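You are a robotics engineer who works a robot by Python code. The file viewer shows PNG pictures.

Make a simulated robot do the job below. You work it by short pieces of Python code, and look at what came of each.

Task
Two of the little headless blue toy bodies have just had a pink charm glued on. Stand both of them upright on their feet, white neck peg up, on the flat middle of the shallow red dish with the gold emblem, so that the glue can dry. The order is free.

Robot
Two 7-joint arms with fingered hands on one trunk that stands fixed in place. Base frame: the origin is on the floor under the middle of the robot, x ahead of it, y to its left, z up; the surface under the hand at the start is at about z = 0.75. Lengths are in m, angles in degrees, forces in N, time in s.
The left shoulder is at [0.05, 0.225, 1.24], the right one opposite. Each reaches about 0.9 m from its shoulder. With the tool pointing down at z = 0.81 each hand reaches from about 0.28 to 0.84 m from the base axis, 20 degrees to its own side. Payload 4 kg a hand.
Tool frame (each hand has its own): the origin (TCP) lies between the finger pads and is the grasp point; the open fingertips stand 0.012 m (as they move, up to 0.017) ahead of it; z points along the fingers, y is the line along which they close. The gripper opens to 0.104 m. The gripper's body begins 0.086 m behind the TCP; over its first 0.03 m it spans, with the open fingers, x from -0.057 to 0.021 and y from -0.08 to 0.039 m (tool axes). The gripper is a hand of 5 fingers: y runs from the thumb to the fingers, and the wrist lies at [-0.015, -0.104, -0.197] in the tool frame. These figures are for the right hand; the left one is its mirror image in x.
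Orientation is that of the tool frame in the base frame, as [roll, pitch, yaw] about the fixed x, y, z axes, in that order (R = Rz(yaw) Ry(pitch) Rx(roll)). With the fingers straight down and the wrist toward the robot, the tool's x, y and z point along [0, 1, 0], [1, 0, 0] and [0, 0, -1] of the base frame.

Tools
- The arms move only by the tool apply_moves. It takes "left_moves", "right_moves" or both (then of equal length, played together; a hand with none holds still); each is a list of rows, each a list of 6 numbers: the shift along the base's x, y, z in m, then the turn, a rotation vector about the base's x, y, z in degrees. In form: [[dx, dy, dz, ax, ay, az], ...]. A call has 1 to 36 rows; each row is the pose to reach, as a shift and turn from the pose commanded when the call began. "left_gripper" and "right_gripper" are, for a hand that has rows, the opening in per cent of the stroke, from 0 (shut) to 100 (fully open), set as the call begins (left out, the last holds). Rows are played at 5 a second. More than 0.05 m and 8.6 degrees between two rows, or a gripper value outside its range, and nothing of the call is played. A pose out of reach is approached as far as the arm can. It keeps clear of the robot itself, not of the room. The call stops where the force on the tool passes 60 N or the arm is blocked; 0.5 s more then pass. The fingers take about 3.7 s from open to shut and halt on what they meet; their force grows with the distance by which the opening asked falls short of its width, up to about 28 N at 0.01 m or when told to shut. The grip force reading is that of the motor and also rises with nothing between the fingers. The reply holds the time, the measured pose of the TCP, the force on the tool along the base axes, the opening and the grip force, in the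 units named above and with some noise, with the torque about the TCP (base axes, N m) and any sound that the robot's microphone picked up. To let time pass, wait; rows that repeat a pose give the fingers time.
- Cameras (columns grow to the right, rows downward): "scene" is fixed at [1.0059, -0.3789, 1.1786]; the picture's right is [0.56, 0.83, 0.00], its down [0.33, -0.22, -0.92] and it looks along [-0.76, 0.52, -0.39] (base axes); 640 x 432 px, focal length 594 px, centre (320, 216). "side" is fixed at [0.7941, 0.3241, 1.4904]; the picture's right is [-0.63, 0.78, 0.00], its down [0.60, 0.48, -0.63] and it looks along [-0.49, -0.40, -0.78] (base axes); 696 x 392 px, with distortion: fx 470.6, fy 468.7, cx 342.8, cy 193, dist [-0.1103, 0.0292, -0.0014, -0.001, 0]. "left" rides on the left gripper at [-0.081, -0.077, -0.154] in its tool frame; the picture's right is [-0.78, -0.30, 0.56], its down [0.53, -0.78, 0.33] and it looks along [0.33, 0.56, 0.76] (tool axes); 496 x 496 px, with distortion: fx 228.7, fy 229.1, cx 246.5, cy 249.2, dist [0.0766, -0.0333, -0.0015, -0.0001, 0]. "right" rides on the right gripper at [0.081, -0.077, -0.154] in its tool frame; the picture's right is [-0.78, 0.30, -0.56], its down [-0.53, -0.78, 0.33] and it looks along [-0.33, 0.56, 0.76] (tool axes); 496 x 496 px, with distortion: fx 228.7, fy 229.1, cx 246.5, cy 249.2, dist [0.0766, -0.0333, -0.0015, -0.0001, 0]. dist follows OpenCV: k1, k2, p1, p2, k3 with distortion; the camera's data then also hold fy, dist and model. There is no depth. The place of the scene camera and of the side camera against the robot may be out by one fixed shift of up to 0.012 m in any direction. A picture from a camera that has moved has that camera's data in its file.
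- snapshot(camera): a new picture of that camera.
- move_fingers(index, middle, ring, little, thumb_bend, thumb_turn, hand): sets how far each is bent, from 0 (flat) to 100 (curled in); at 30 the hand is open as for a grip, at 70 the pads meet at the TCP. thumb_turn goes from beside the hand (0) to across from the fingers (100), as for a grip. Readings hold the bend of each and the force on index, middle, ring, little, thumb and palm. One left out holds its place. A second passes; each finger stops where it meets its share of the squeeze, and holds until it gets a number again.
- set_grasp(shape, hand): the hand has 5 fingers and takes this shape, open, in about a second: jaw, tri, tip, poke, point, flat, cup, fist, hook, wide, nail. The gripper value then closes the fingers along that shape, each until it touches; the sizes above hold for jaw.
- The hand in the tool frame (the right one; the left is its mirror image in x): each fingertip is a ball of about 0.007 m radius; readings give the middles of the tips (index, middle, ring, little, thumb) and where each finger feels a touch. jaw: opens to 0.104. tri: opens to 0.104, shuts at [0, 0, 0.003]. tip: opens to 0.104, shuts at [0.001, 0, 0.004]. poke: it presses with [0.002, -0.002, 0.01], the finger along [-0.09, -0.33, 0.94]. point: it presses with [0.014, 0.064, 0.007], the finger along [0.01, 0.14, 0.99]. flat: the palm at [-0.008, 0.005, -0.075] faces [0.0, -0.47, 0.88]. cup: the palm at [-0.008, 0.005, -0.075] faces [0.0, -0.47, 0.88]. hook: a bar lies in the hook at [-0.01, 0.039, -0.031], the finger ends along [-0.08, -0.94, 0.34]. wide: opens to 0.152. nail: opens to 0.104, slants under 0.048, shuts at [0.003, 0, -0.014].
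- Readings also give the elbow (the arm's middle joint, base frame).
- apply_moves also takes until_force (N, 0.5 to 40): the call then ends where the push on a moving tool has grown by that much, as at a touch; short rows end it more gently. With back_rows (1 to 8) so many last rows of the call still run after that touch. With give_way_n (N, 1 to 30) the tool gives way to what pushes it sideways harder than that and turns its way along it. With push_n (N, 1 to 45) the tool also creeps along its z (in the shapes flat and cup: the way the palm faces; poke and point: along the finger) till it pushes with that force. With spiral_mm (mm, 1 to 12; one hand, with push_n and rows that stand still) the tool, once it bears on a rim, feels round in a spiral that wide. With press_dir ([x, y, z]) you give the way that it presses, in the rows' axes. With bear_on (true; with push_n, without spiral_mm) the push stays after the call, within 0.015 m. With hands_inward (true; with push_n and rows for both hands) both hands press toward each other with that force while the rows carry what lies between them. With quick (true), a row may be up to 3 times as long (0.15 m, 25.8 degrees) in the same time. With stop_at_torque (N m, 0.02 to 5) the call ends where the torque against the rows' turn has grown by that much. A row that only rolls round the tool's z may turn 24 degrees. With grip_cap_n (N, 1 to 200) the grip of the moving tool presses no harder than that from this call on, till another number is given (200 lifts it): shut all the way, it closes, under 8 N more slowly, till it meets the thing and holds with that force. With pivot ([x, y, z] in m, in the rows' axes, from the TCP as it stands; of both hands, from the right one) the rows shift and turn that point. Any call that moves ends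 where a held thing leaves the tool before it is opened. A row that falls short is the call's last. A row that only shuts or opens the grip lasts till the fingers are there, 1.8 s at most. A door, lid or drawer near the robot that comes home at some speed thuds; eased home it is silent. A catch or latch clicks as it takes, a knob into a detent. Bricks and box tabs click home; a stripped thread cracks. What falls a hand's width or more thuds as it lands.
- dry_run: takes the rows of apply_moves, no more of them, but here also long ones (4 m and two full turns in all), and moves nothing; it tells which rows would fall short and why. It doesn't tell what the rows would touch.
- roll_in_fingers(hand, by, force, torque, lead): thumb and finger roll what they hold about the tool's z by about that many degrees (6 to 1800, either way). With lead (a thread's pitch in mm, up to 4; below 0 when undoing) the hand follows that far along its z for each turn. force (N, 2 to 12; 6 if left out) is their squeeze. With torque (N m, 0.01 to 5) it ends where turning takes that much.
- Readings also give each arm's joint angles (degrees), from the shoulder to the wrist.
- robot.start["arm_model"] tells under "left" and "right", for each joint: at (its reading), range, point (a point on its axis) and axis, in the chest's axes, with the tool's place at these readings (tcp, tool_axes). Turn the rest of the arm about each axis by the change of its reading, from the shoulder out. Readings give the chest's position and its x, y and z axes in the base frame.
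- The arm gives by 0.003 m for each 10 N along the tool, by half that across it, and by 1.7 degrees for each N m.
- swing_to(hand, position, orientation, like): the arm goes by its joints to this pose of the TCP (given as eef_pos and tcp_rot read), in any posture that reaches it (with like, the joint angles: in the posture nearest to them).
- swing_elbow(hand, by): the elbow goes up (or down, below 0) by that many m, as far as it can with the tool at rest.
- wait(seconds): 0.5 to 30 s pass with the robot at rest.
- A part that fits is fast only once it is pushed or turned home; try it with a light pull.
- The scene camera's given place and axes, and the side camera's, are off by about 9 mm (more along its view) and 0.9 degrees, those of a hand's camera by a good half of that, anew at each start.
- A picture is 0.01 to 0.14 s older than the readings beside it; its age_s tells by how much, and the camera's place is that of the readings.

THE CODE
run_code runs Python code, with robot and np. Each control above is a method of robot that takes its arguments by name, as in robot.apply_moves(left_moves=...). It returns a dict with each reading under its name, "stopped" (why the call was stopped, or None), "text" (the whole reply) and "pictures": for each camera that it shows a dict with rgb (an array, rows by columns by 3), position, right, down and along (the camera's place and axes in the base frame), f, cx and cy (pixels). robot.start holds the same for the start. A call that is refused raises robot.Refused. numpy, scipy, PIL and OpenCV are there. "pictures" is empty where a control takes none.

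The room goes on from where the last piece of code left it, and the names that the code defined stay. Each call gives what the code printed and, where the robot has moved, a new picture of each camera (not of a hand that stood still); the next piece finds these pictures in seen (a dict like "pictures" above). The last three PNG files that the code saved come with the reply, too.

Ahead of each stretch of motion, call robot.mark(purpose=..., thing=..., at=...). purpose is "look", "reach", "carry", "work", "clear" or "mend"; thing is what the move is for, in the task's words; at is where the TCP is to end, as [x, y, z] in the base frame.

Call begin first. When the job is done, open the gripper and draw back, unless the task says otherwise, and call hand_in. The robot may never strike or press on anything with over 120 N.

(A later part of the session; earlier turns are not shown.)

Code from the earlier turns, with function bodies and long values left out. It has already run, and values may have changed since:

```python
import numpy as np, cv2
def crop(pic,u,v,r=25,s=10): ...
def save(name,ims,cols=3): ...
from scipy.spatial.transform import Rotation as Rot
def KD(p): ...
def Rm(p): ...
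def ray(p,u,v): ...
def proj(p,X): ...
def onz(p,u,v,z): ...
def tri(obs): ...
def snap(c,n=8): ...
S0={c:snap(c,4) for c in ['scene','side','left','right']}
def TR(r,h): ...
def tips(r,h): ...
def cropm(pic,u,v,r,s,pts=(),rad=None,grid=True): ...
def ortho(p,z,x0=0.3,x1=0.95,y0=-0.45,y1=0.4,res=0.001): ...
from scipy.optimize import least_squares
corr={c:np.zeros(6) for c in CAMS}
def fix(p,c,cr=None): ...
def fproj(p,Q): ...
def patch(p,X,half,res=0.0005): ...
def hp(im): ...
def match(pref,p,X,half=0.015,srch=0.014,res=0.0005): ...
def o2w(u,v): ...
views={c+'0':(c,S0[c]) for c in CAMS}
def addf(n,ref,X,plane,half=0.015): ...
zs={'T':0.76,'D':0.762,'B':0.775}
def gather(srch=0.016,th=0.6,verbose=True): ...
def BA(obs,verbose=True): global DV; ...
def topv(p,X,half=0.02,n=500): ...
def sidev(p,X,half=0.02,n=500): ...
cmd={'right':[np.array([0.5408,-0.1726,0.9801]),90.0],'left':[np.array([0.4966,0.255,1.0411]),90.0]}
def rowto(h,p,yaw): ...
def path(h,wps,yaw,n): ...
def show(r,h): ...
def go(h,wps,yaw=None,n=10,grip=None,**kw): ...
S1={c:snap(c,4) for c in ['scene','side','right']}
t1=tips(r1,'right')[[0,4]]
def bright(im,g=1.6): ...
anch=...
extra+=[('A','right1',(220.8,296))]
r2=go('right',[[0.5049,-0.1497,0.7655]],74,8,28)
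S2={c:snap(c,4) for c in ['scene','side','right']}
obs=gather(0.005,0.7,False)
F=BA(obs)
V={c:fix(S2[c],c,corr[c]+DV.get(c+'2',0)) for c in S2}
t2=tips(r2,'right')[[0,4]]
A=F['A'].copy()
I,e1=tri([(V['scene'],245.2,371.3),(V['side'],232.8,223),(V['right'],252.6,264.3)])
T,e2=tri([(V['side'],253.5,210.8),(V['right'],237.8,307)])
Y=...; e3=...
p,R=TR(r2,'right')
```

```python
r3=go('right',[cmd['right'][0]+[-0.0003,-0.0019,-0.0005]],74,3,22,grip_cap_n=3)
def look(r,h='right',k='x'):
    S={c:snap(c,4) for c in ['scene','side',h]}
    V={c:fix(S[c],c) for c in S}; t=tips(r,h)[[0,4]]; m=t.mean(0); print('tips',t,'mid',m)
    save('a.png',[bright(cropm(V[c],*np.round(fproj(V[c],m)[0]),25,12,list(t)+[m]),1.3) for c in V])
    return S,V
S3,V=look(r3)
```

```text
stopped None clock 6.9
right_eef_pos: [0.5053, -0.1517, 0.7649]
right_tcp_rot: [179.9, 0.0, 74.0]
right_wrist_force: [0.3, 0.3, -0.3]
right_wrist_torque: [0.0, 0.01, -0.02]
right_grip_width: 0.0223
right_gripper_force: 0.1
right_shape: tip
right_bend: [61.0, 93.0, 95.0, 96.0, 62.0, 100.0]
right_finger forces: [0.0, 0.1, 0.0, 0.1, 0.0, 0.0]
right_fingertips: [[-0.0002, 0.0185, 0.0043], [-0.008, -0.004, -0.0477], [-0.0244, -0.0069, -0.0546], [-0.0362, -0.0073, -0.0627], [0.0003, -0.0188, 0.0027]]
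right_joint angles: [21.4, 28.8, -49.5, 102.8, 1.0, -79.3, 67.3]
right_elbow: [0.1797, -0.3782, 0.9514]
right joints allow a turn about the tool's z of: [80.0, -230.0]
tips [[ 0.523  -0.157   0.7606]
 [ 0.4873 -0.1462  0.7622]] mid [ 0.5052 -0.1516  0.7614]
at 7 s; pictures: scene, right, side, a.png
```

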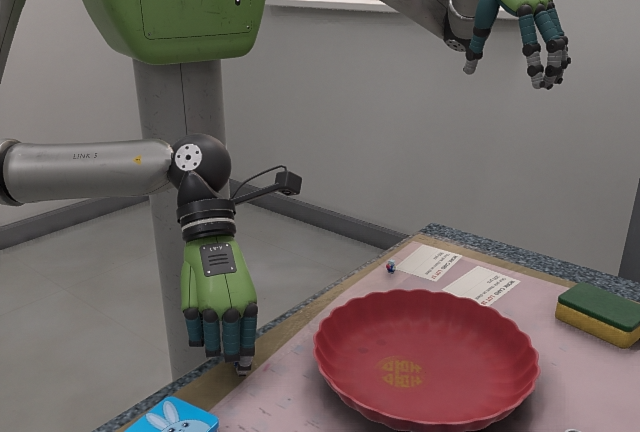

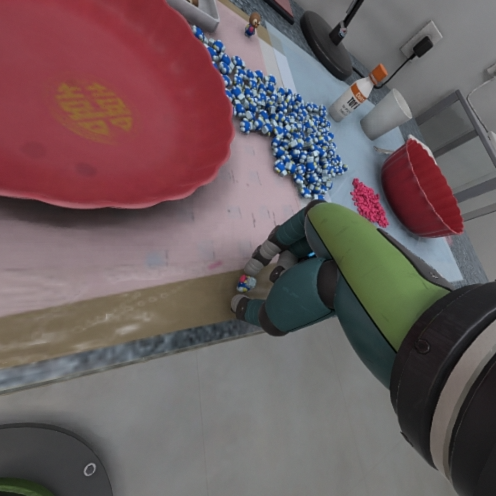

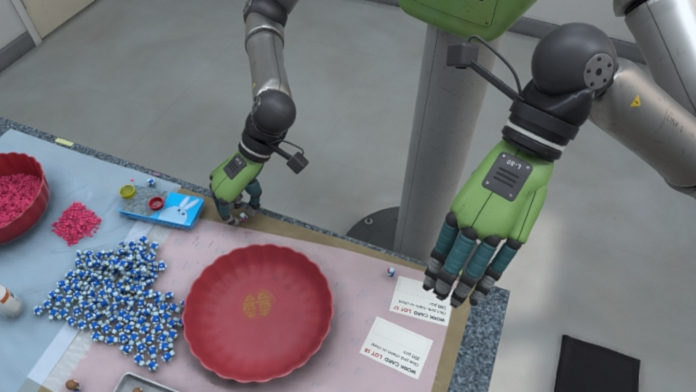

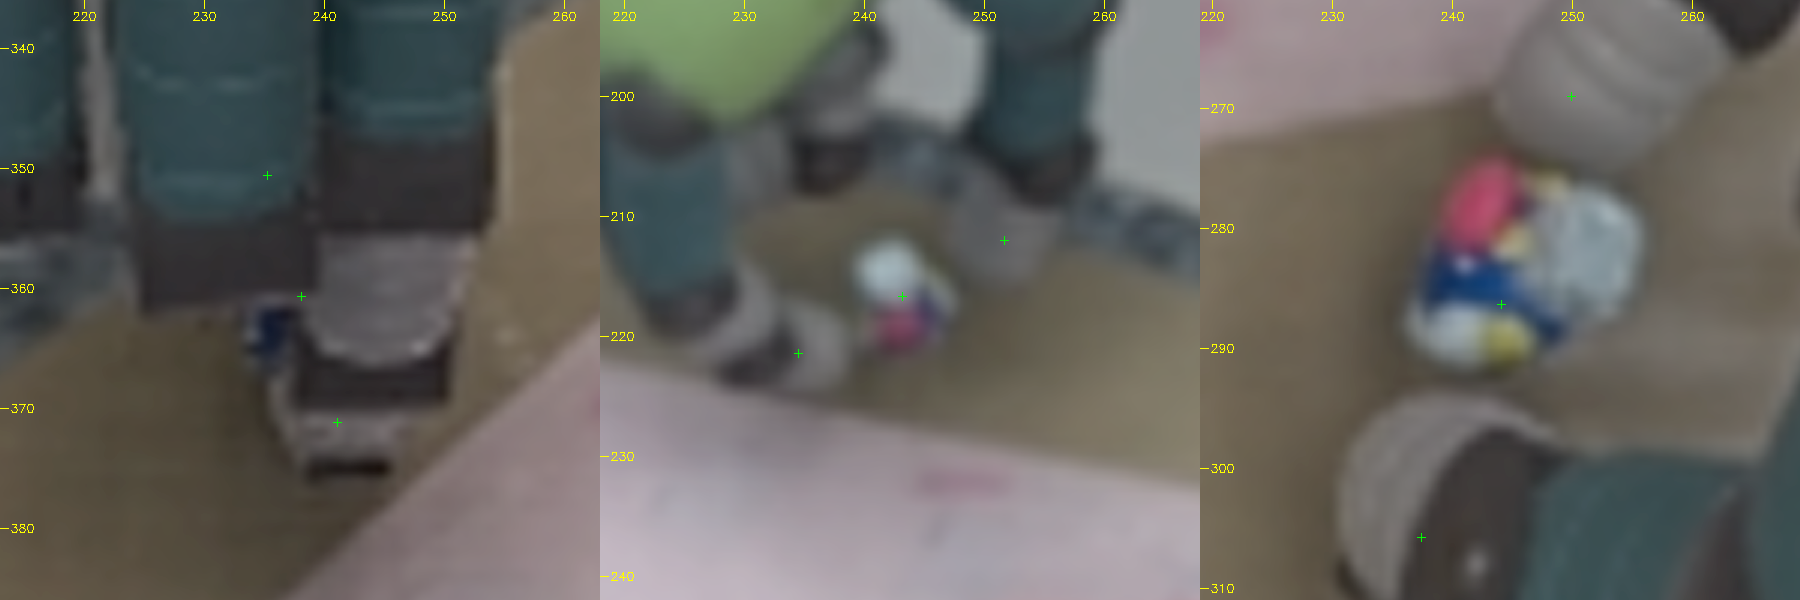

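```python
r4=go('right',[cmd['right'][0]],74,1,0,grip_cap_n=3)
S4,V=look(r4)
```

```text
stopped None clock 8.0
right_eef_pos: [0.5055, -0.1513, 0.7654]
right_tcp_rot: [179.9, 0.0, 74.0]
right_wrist_force: [-0.3, 0.1, 2.1]
right_mean force: [0.07, -0.06, 0.12]
right_wrist_torque: [0.02, -0.01, 0.01]
right_grip_width: 0.0096
right_gripper_force: 3.0
right_shape: tip
right_bend: [65.0, 95.0, 97.0, 98.0, 67.0, 100.0]
right_finger forces: [2.7, 0.1, 0.1, 0.1, 3.0, 0.0]
right_fingertips: [[0.0004, 0.013, 0.0042], [-0.0073, -0.0039, -0.0504], [-0.0248, -0.0074, -0.059], [-0.0355, -0.0082, -0.0651], [-0.0003, -0.0125, 0.0027]]
right_touch: [[0.0026, 0.0069, 0.0061], -, -, -, [0.0015, -0.0054, 0.0051]]
right_joint angles: [21.5, 28.8, -49.5, 102.9, 1.0, -79.3, 67.3]
right_elbow: [0.1797, -0.3782, 0.9514]
right joints allow a turn about the tool's z of: [80.0, -230.0]
tips [[ 0.5181 -0.1545  0.7612]
 [ 0.4934 -0.1481  0.7627]] mid [ 0.5058 -0.1513  0.762 ]
at 8 s; pictures: scene, right, side, a.png
```

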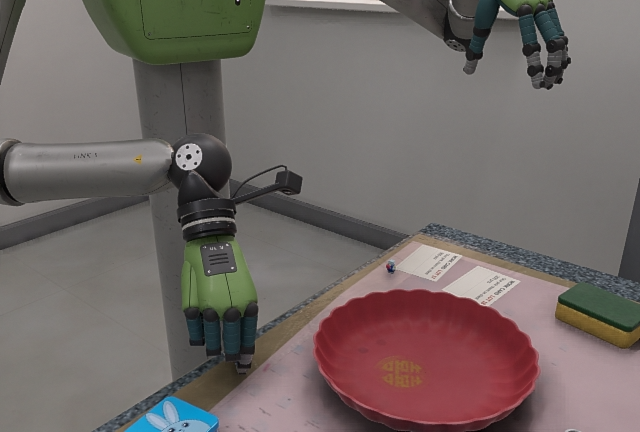

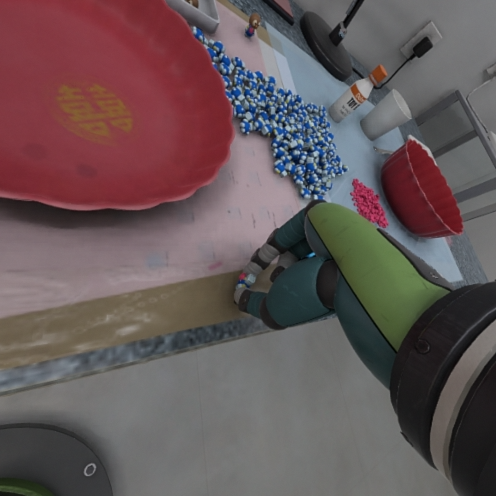

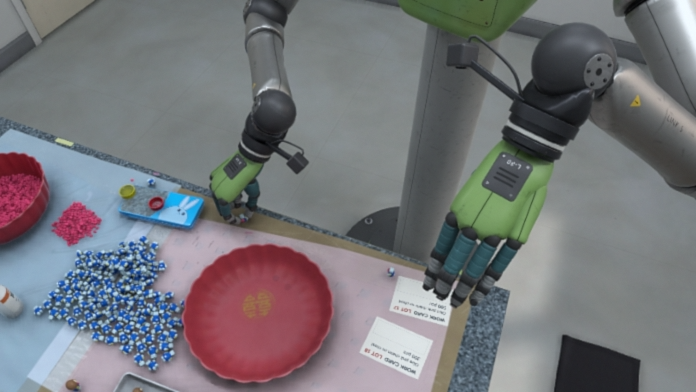

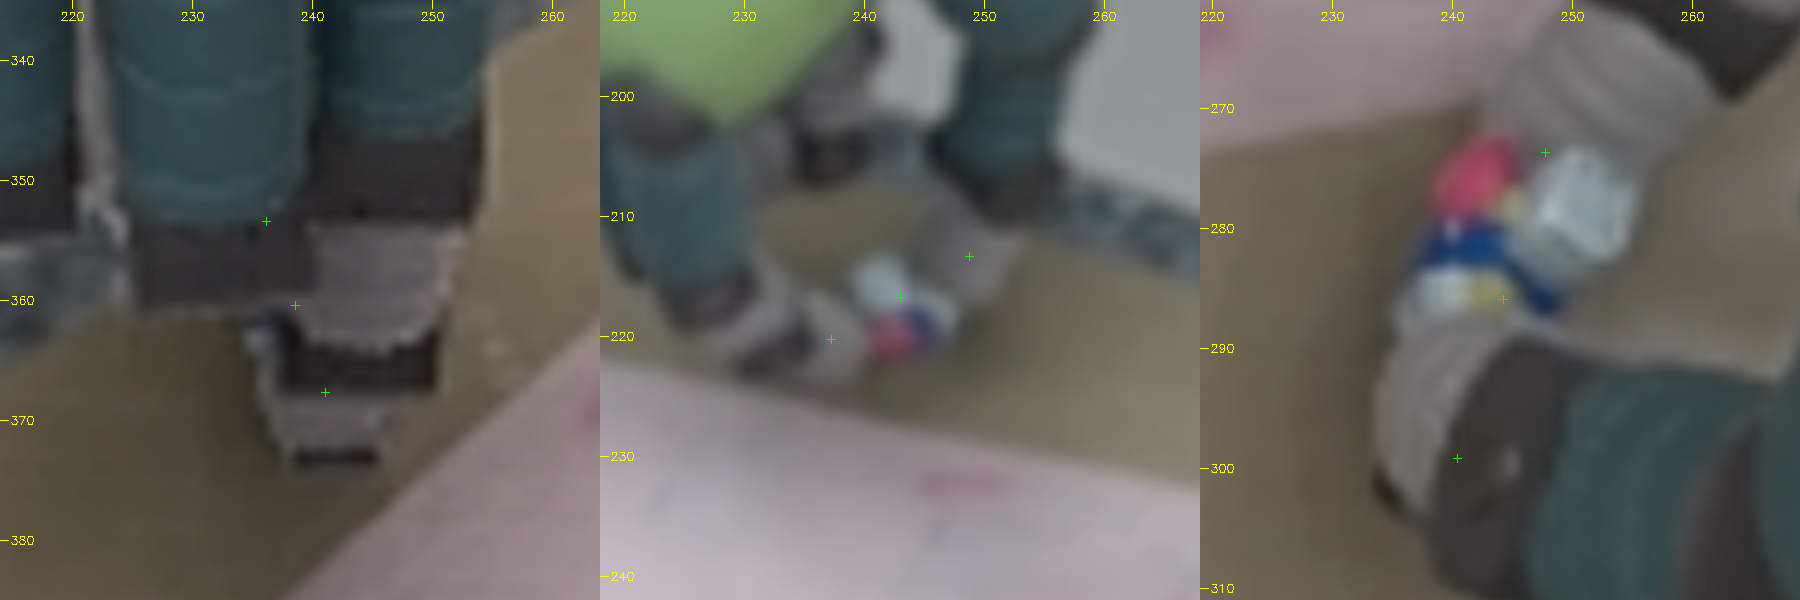

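```python
robot.mark(purpose='carry',thing='blue toy body with pink charm',at=[0.628,-0.012,0.7685])
r5=go('right',[cmd['right'][0]+[0,0,0.005]],74,3)
S5,V=look(r5)
save('b.png',[bright(cropm(S['right'],245,282,18,14),1.3) for S in (S3,S4,S5)])
```

```text
stopped None clock 9.0
right_eef_pos: [0.504, -0.1515, 0.7701]
right_tcp_rot: [179.9, -0.1, 74.0]
right_wrist_force: [0.8, 0.9, 0.3]
right_wrist_torque: [-0.04, 0.01, 0.02]
right_grip_width: 0.0099
right_gripper_force: 3.3
right_shape: tip
right_bend: [65.0, 96.0, 98.0, 99.0, 67.0, 100.0]
right_finger forces: [2.5, 0.0, 0.0, 0.1, 2.5, 0.0]
right_fingertips: [[0.0004, 0.013, 0.0042], [-0.0081, -0.0041, -0.0523], [-0.0254, -0.0061, -0.0607], [-0.0362, -0.0068, -0.0664], [-0.0003, -0.0125, 0.0027]]
right_touch: [[0.0013, 0.007, 0.0058], -, -, -, [0.0006, -0.0042, 0.0049]]
right_joint angles: [21.5, 29.0, -49.2, 103.7, 1.3, -80.0, 67.1]
right_elbow: [0.176, -0.3777, 0.952]
right joints allow a turn about the tool's z of: [80.0, -230.0]
tips [[ 0.5166 -0.1547  0.7659]
 [ 0.4919 -0.1483  0.7674]] mid [ 0.5043 -0.1515  0.7667]
at 9 s; pictures: scene, right, side, a.png, b.png
```

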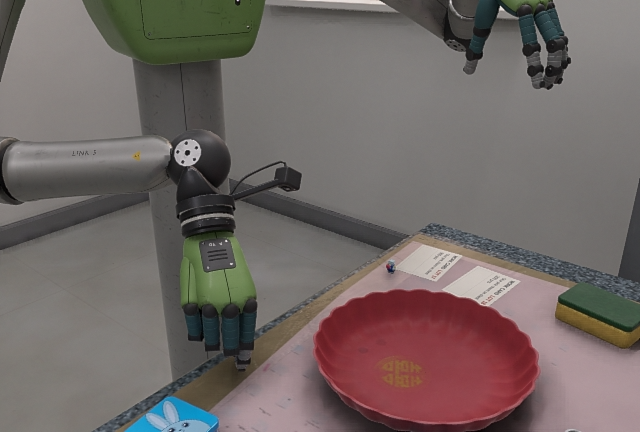

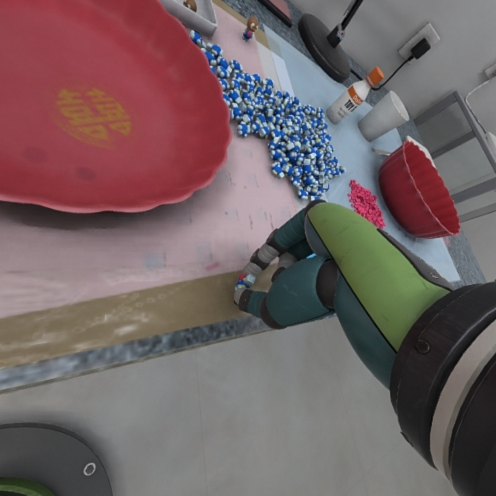

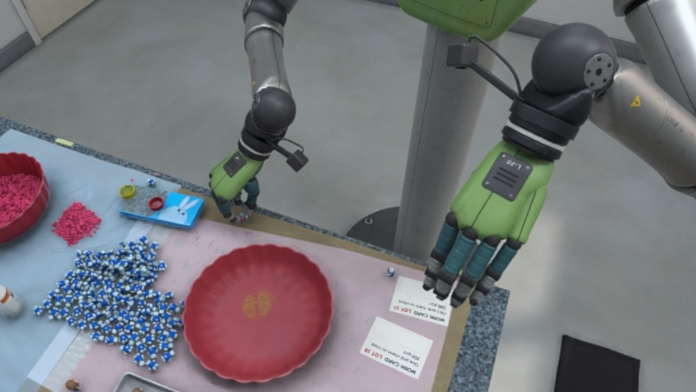

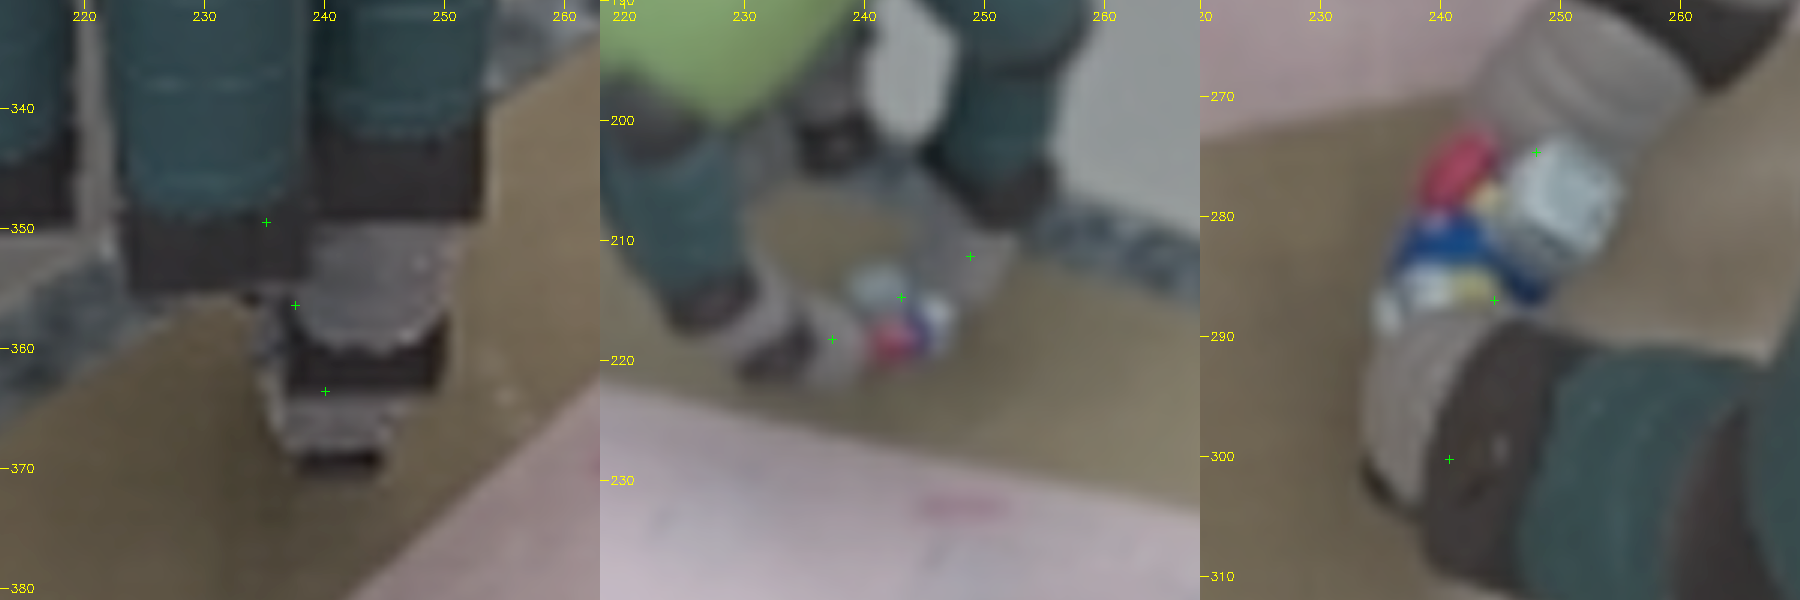

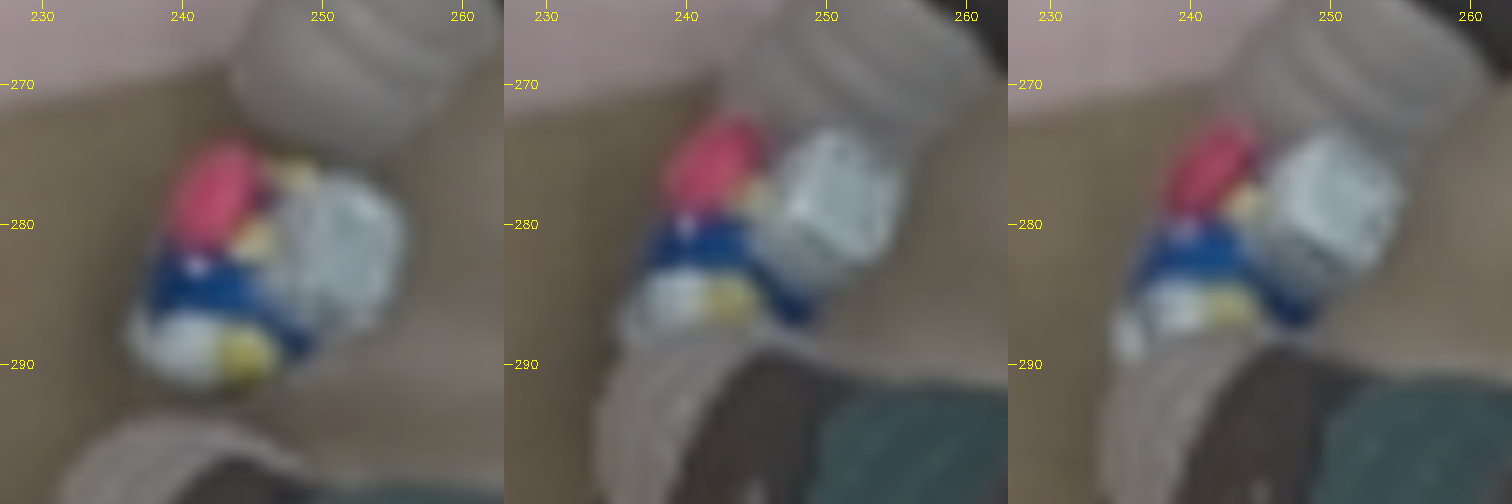

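```python
import time
old=seen['right']
time.sleep(1.5)
S5b={c:snap(c,8) for c in ['right','side','scene']}
save('b.png',[bright(cropm(p,245,282,15,18),1.3) for p in (S5['right'],old,S5b['right'])]+[bright(cropm(p,243,216,10,27),1.3) for p in (S3['side'],S4['side'],S5b['side'])])
save('c.png',[bright(cropm(S2['right'],312,175,30,12),1.1),bright(cropm(S2['right'],254,28,20,18),1.1)],2)
```

```text
at 9 s; pictures: b.png, c.png
```

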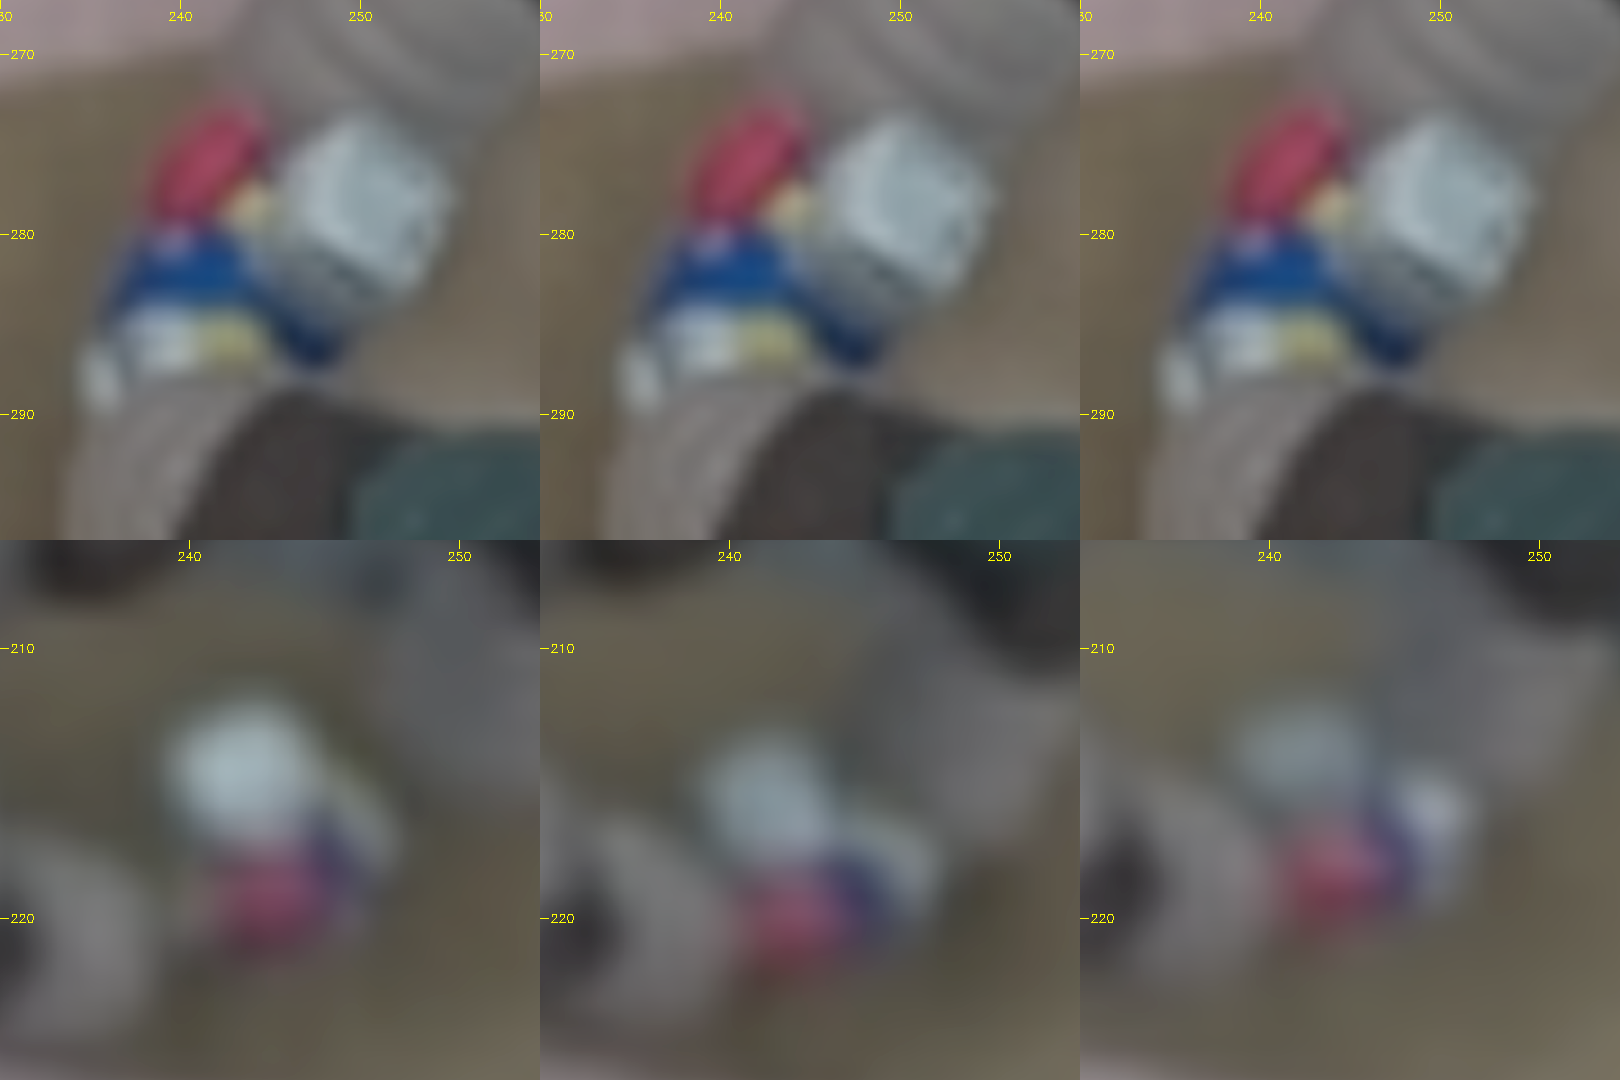

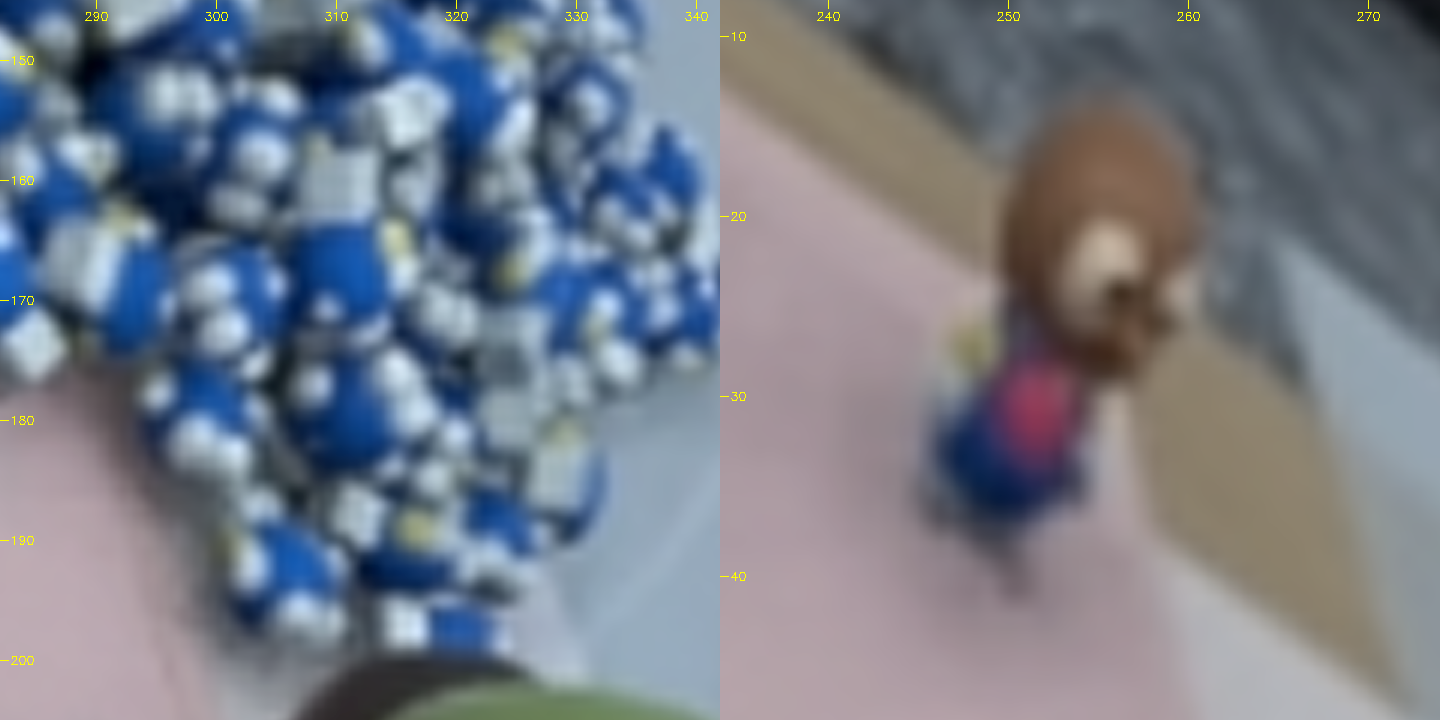

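```python
def rimpts(p,c):
    im=p['rgb'].astype(float); m=((im[...,0]>1.75*im[...,1])&(im[...,0]>75)).astype(np.uint8)
    n,l=cv2.connectedComponents(m); q=fproj(fix(p,c),np.array([0.66,0.04,0.754]))[0].astype(int)
    cs,_=cv2.findContours((l==l[q[1],q[0]]).astype(np.uint8),cv2.RETR_EXTERNAL,cv2.CHAIN_APPROX_NONE)
    k=cs[0][:,0]; h,w=m.shape; return k[(k[:,0]>2)&(k[:,1]>2)&(k[:,0]<w-3)&(k[:,1]<h-3)][::4]
RR=[ray(fix(S0[c],c),*q) for c in ['side','left','right'] for q in rimpts(S0[c],c)]
O=np.array([a for a,b in RR]);Dd=np.array([b for a,b in RR])
def f(x):
    Q=O+Dd*((x[2]-O[:,2])/Dd[:,2])[:,None]; return np.hypot(Q[:,0]-x[0],Q[:,1]-x[1])-x[3]
so=least_squares(f,[.63,.01,.79,.12],loss='soft_l1',f_scale=.002); print(so.x,so.fun.std()); dish=so.x
print(robot.dry_run(right_moves=[rowto('right',[.51,-.145,.825],80),rowto('right',[.635,-.01,.825],118),rowto('right',[.635,-.01,.768],118)])['text'])
```

```text
[0.6282 0.0137 0.7891 0.1192] 0.0009424833566922709
every row is in reach
right fingertips at the last pose, as now bent (base frame): [[0.646, -0.003, 0.764], [0.635, -0.019, 0.82], [0.641, -0.035, 0.828], [0.646, -0.045, 0.834], [0.624, -0.016, 0.765]]
at 9 s; pictures: scene, side
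```

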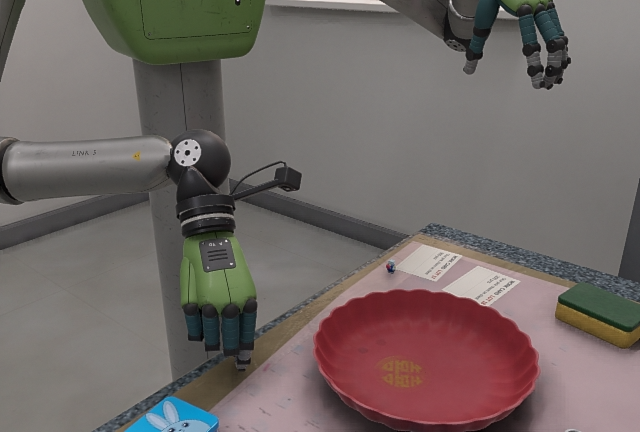

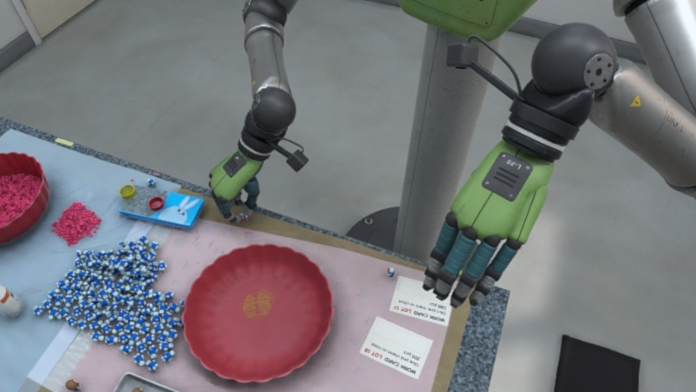

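```python
robot.mark(purpose='carry',thing='blue toy body with pink charm',at=[0.636,-0.005,0.7685])
r6=go('right',[[0.515,-0.138,0.812],[0.555,-0.094,0.828],[0.622,-0.02,0.812],[0.636,-0.005,0.780]],120,18)
S6,V=look(r6)
```

```text
stopped None clock 12.8
right_eef_pos: [0.6341, -0.0061, 0.7809]
right_tcp_rot: [-180.0, -0.2, 119.8]
right_wrist_force: [1.0, 0.4, 0.2]
right_wrist_torque: [0.03, 0.01, -0.02]
right_grip_width: 0.0098
right_gripper_force: 3.3
right_shape: tip
right_bend: [65.0, 97.0, 98.0, 99.0, 67.0, 100.0]
right_finger forces: [2.3, 0.0, 0.0, 0.1, 2.6, 0.1]
right_fingertips: [[0.0004, 0.013, 0.0042], [-0.008, -0.0037, -0.0533], [-0.0254, -0.0061, -0.0607], [-0.0362, -0.0068, -0.0664], [-0.0003, -0.0125, 0.0027]]
right_touch: [[0.0017, 0.0075, 0.005], -, -, -, [0.0021, -0.0046, 0.0051]]
right_joint angles: [45.4, 12.8, -58.4, 67.6, 33.5, -52.0, 17.1]
right_elbow: [0.3033, -0.2854, 1.0044]
right joints allow a turn about the tool's z of: [90.0, -70.0]
tips [[ 0.6452  0.0007  0.7767]
 [ 0.6234 -0.0126  0.7782]] mid [ 0.6343 -0.0059  0.7775]
at 13 s; pictures: scene, right, side, a.png
```

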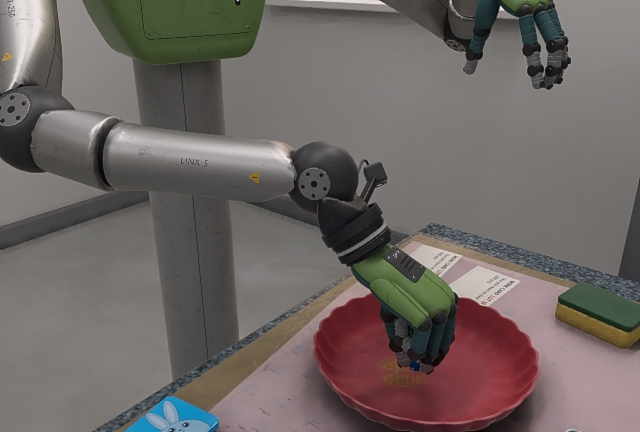

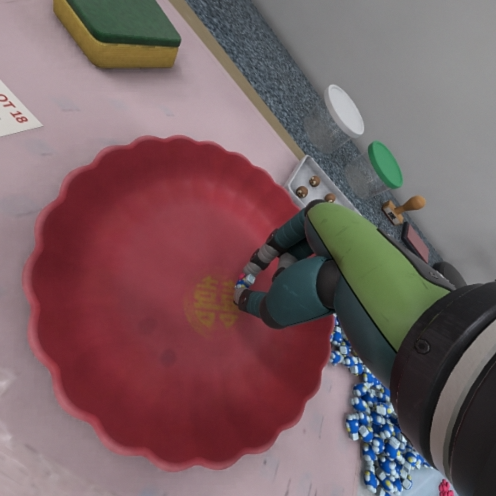

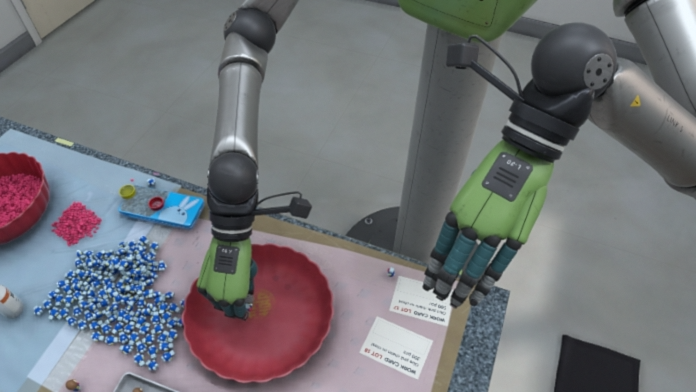

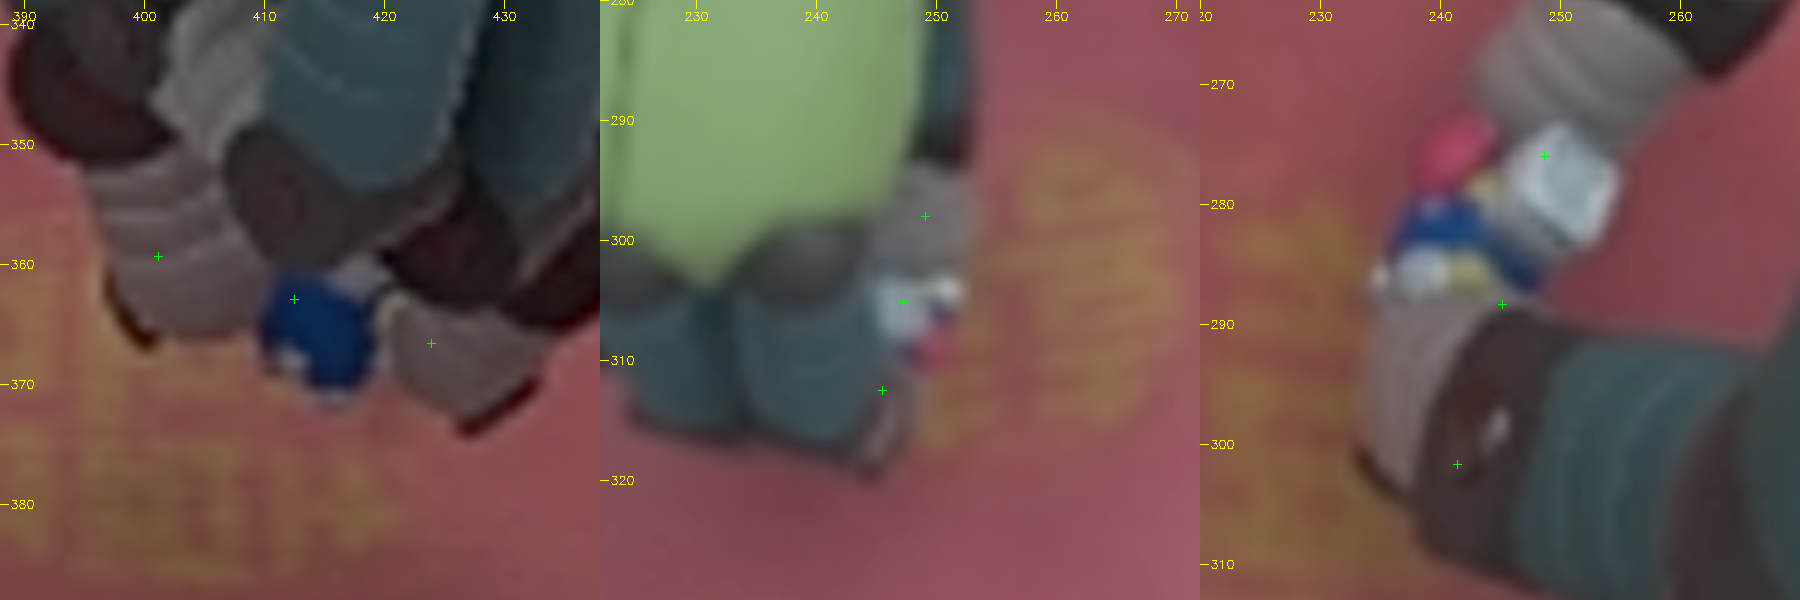

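```python
shape0=dict(tz=9,trx=5.2,try_=6,trz=7.5,px=3.1,py=4.1,ptop=21.2,pbot=14.5,ax=.8,ay=6.3,az=9.5,ar=2,arz=3.3,sx=.5,sy=6.2,sz=12.7,sr=1.9,fx=.5,fy=2.6,fz=1.6,frx=3,fry=2.2,cx=6.3,cy=-1.5,cz=12,crx=2,cry=3.5,crz=3.5,kx=3.7,ky=0,kz=14.5,kr=1.5,lx=-5,lz=5.5,lr=1.4)
SK=list(shape0); sh=np.array([shape0[k] for k in SK],float)
def parts(sh):
    s=dict(zip(SK,sh)); L=[((0,0,s['tz']),(s['trx'],s['try_'],s['trz']),0)]
    for g in(1,-1):
        L+=[((s['ax'],g*s['ay'],s['az']),(s['ar'],s['ar'],s['arz']),1),((s['sx'],g*s['sy'],s['sz']),(s['sr'],)*3,2),((s['fx'],g*s['fy'],s['fz']),(s['frx'],s['fry'],s['fz']),4)]
    L+=[((s['cx'],s['cy'],s['cz']),(s['crx'],s['cry'],s['crz']),3),((s['kx'],s['ky'],s['kz']),(s['kr'],)*3,2),((s['lx'],0,s['lz']),(s['lr'],)*3,1)]
    return L,(np.array([-s['px'],-s['py'],s['pbot']]),np.array([s['px'],s['py'],s['ptop']]))
ALB=np.array([[12,55,130],[160,175,185],[165,160,85],[185,50,80],[120,130,135]],float)
class VW:
    def __init__(s,p,X,r,blur=0.6,occ=()):
        s.p=p; c=np.round(fproj(p,X)[0]).astype(int); s.u0,s.v0=c-r; s.n=2*r+1; s.ss=4; s.blur=blur
        s.im=p['rgb'][s.v0:s.v0+s.n,s.u0:s.u0+s.n].astype(float)
        a=(np.arange(s.n*s.ss)+.5)/s.ss-.5; U,Vv=np.meshgrid(s.u0+a,s.v0+a); K,D=KD(p)
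        x=cv2.undistortPoints(np.stack([U,Vv],-1).reshape(-1,1,2),K,D)[:,0]; d=np.c_[x,np.ones(len(x))]@Rm(p).T; s.d=(d/np.linalg.norm(d,axis=1)[:,None])
        s.w=np.ones((s.n,s.n),np.uint8)
        for poly in occ: cv2.fillPoly(s.w,[np.round((np.array(poly)-[s.u0,s.v0])*16).astype(np.int32)],0,shift=4)
    def geo(s,sh,X,R):
        o=((s.p['position']-X)*1000)@R; d=s.d@R; o=o-d*(d@o)[:,None]; L,(lo,hi)=parts(sh)
        t1=(lo-o)/d;t2=(hi-o)/d; tn=np.minimum(t1,t2); T=tn.max(1); hit=T<np.maximum(t1,t2).min(1)
        N=-np.sign(d)*(tn==T[:,None]); T=np.where(hit,T,1e9); M=np.where(hit,1,-1)
        for c,rr,m in L:
            rr=np.array(rr);oo=(o-c)/rr;dd=d/rr;a=np.einsum('ij,ij->i',dd,dd);b=np.einsum('ij,ij->i',oo,dd);q=b*b-a*(np.einsum('ij,ij->i',oo,oo)-1)
            i=np.nonzero(q>0)[0]; t=(-b[i]-np.sqrt(q[i]))/a[i]; k=t<T[i]; i=i[k];t=t[k]
            n=(oo[i]+dd[i]*t[:,None])/rr; N[i]=n/np.linalg.norm(n,axis=1)[:,None]; T[i]=t; M[i]=m
        return M,N@R.T
    def down(s,a):
        a=a.reshape(s.n*s.ss,s.n*s.ss,-1).astype('f4'); a=cv2.GaussianBlur(a,(0,0),s.blur*s.ss); return a.reshape(s.n,s.ss,s.n,s.ss,-1).mean((1,3))
    def setbg(s,sh,X,R):
        M,N=s.geo(sh,X,R); cov=s.down((M>=0)*1.)[...,0]; m=cv2.dilate((cov>0.15).astype(np.uint8),np.ones((3,3),np.uint8))
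        s.bg=cv2.inpaint(s.im.astype(np.uint8),m,2,cv2.INPAINT_NS).astype(float)
    def render(s,sh,X,R):
        M,N=s.geo(sh,X,R); h=(M>=0)*1.; col=ALB[M]*h[:,None]
        Bs=s.down(np.c_[col,col*N[:,:1],col*N[:,1:2],col*N[:,2:],h]); base=s.bg*(1-Bs[...,12:])
        Am=np.stack([Bs[...,3*k:3*k+3] for k in range(4)],-1); w=s.w>0
        a=Am[w].reshape(-1,4); y=(s.im-base)[w].ravel(); co=np.linalg.solve(a.T@a+np.diag([1,2e4,2e4,2e4]),a.T@y)
        return base+Am@co
    def res(s,sh,X,R): return ((s.render(sh,X,R)-s.im)[s.w>0]).ravel()/10
def Rz(a): return Rot.from_euler('z',a,degrees=True).as_matrix()
def gn(f,x,st,it=8,tmax=40):
    t0=time.time(); r=f(x); lam=0.01
    for k in range(it):
        J=np.stack([(f(x+np.eye(len(x))[i]*st[i]*(1 if k%2 else -1))-r)/(st[i]*(1 if k%2 else -1)) for i in range(len(x))],1); H=J.T@J
        for tr_ in range(6):
            dx=-np.linalg.solve(H+lam*np.diag(np.diag(H)),J.T@r); r2=f(x+dx)
            if r2@r2<r@r: x=x+dx;r=r2;lam/=3;break
            lam*=5
        lam=min(lam,1)
        if time.time()-t0>tmax: break
    return x,r,H
A0=np.r_[F['A'][:2],zs['T']];B0=np.r_[F['B'][:2],zs['T']]; up=np.array([0,0,.011])
UV=[(VW(fix(S0['scene'],'scene'),A0+up,13,.45),A0,0),(VW(fix(S1['right'],'right'),A0+up,12,.55),A0,0),(VW(fix(S2['right'],'right'),A0+up,13,.55),A0,0),(VW(fix(S3['right'],'right'),A0+up,13,.55),A0,0),(VW(fix(S0['side'],'side'),A0+up,8,.7),A0,0),(VW(fix(S0['scene'],'scene'),B0+up,11,.45),B0,1),(VW(fix(S0['left'],'left'),B0+up,11,.55),B0,1),(VW(fix(S0['side'],'side'),B0+up,8,.7),B0,1)]
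ns=len(sh); sh_init=sh.copy()
def poses(x): return [(X+(v.p['right']*x[ns+2+2*i]+v.p['down']*x[ns+3+2*i])/1000,Rz(x[ns+k])) for i,(v,X,k) in enumerate(UV)]
cache={}
def fs(x):
    out=[]
    for i,((v,_,_),(X,R)) in enumerate(zip(UV,poses(x))):
        key=(i,x[:ns].tobytes(),X.tobytes(),R.tobytes())
        if key not in cache: cache[key]=v.res(x[:ns],X,R)
        out.append(cache[key])
    return np.concatenate(out+[(x[:ns]-sh_init)*3])
xs=np.r_[sh,72,-76,np.zeros(2*len(UV))]
for (v,_,_),(X,R) in zip(UV,poses(xs)): v.setbg(sh,X,R)
stp=np.r_[np.full(ns,.2),2,2,np.full(2*len(UV),.2)]
t0=time.time(); xs,rr,H=gn(fs,xs,stp,5,20)
for (v,_,_),(X,R) in zip(UV,poses(xs)): v.setbg(xs[:ns],X,R)
cache={}; xs,rr,H=gn(fs,xs,stp,8,20); sh=xs[:ns]
print(time.time()-t0,rr.std(),dict(zip(SK,np.round(sh,1).tolist())),xs[ns:])
def big(a,n=220): return cv2.resize(np.clip(a,0,255).astype(np.uint8),(n,n),interpolation=cv2.INTER_CUBIC)
save('b.png',[big(v.im) for v,_,_ in UV]+[big(v.render(sh,X,R)) for (v,_,_),(X,R) in zip(UV,poses(xs))],len(UV))
```

```text
19.0081045627594 0.6791597335771101 {'tz': 9.2, 'trx': 4.9, 'try_': 6.4, 'trz': 8.4, 'px': 3.2, 'py': 3.9, 'ptop': 20.6, 'pbot': 15.4, 'ax': 0.9, 'ay': 4.2, 'az': 8.7, 'ar': 3.0, 'arz': 4.8, 'sx': 0.3, 'sy': 5.0, 'sz': 12.2, 'sr': 2.3, 'fx': 0.6, 'fy': 3.0, 'fz': 3.2, 'frx': 3.1, 'fry': 2.1, 'cx': 5.9, 'cy': -1.9, 'cz': 12.6, 'crx': 1.4, 'cry': 3.8, 'crz': 4.0, 'kx': 2.9, 'ky': -0.1, 'kz': 14.1, 'kr': 1.9, 'lx': -5.3, 'lz': 6.6, 'lr': 1.4} [ 73.6509 -71.6494  -0.1535   0.3424  -0.5614  -0.2929   0.1779  -0.4532
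   1.5045  -0.9885  -0.4926   0.3767   0.4322   0.3177   0.0594   0.2913
  -0.2766   0.5269]
at 13 s; pictures: b.png
```

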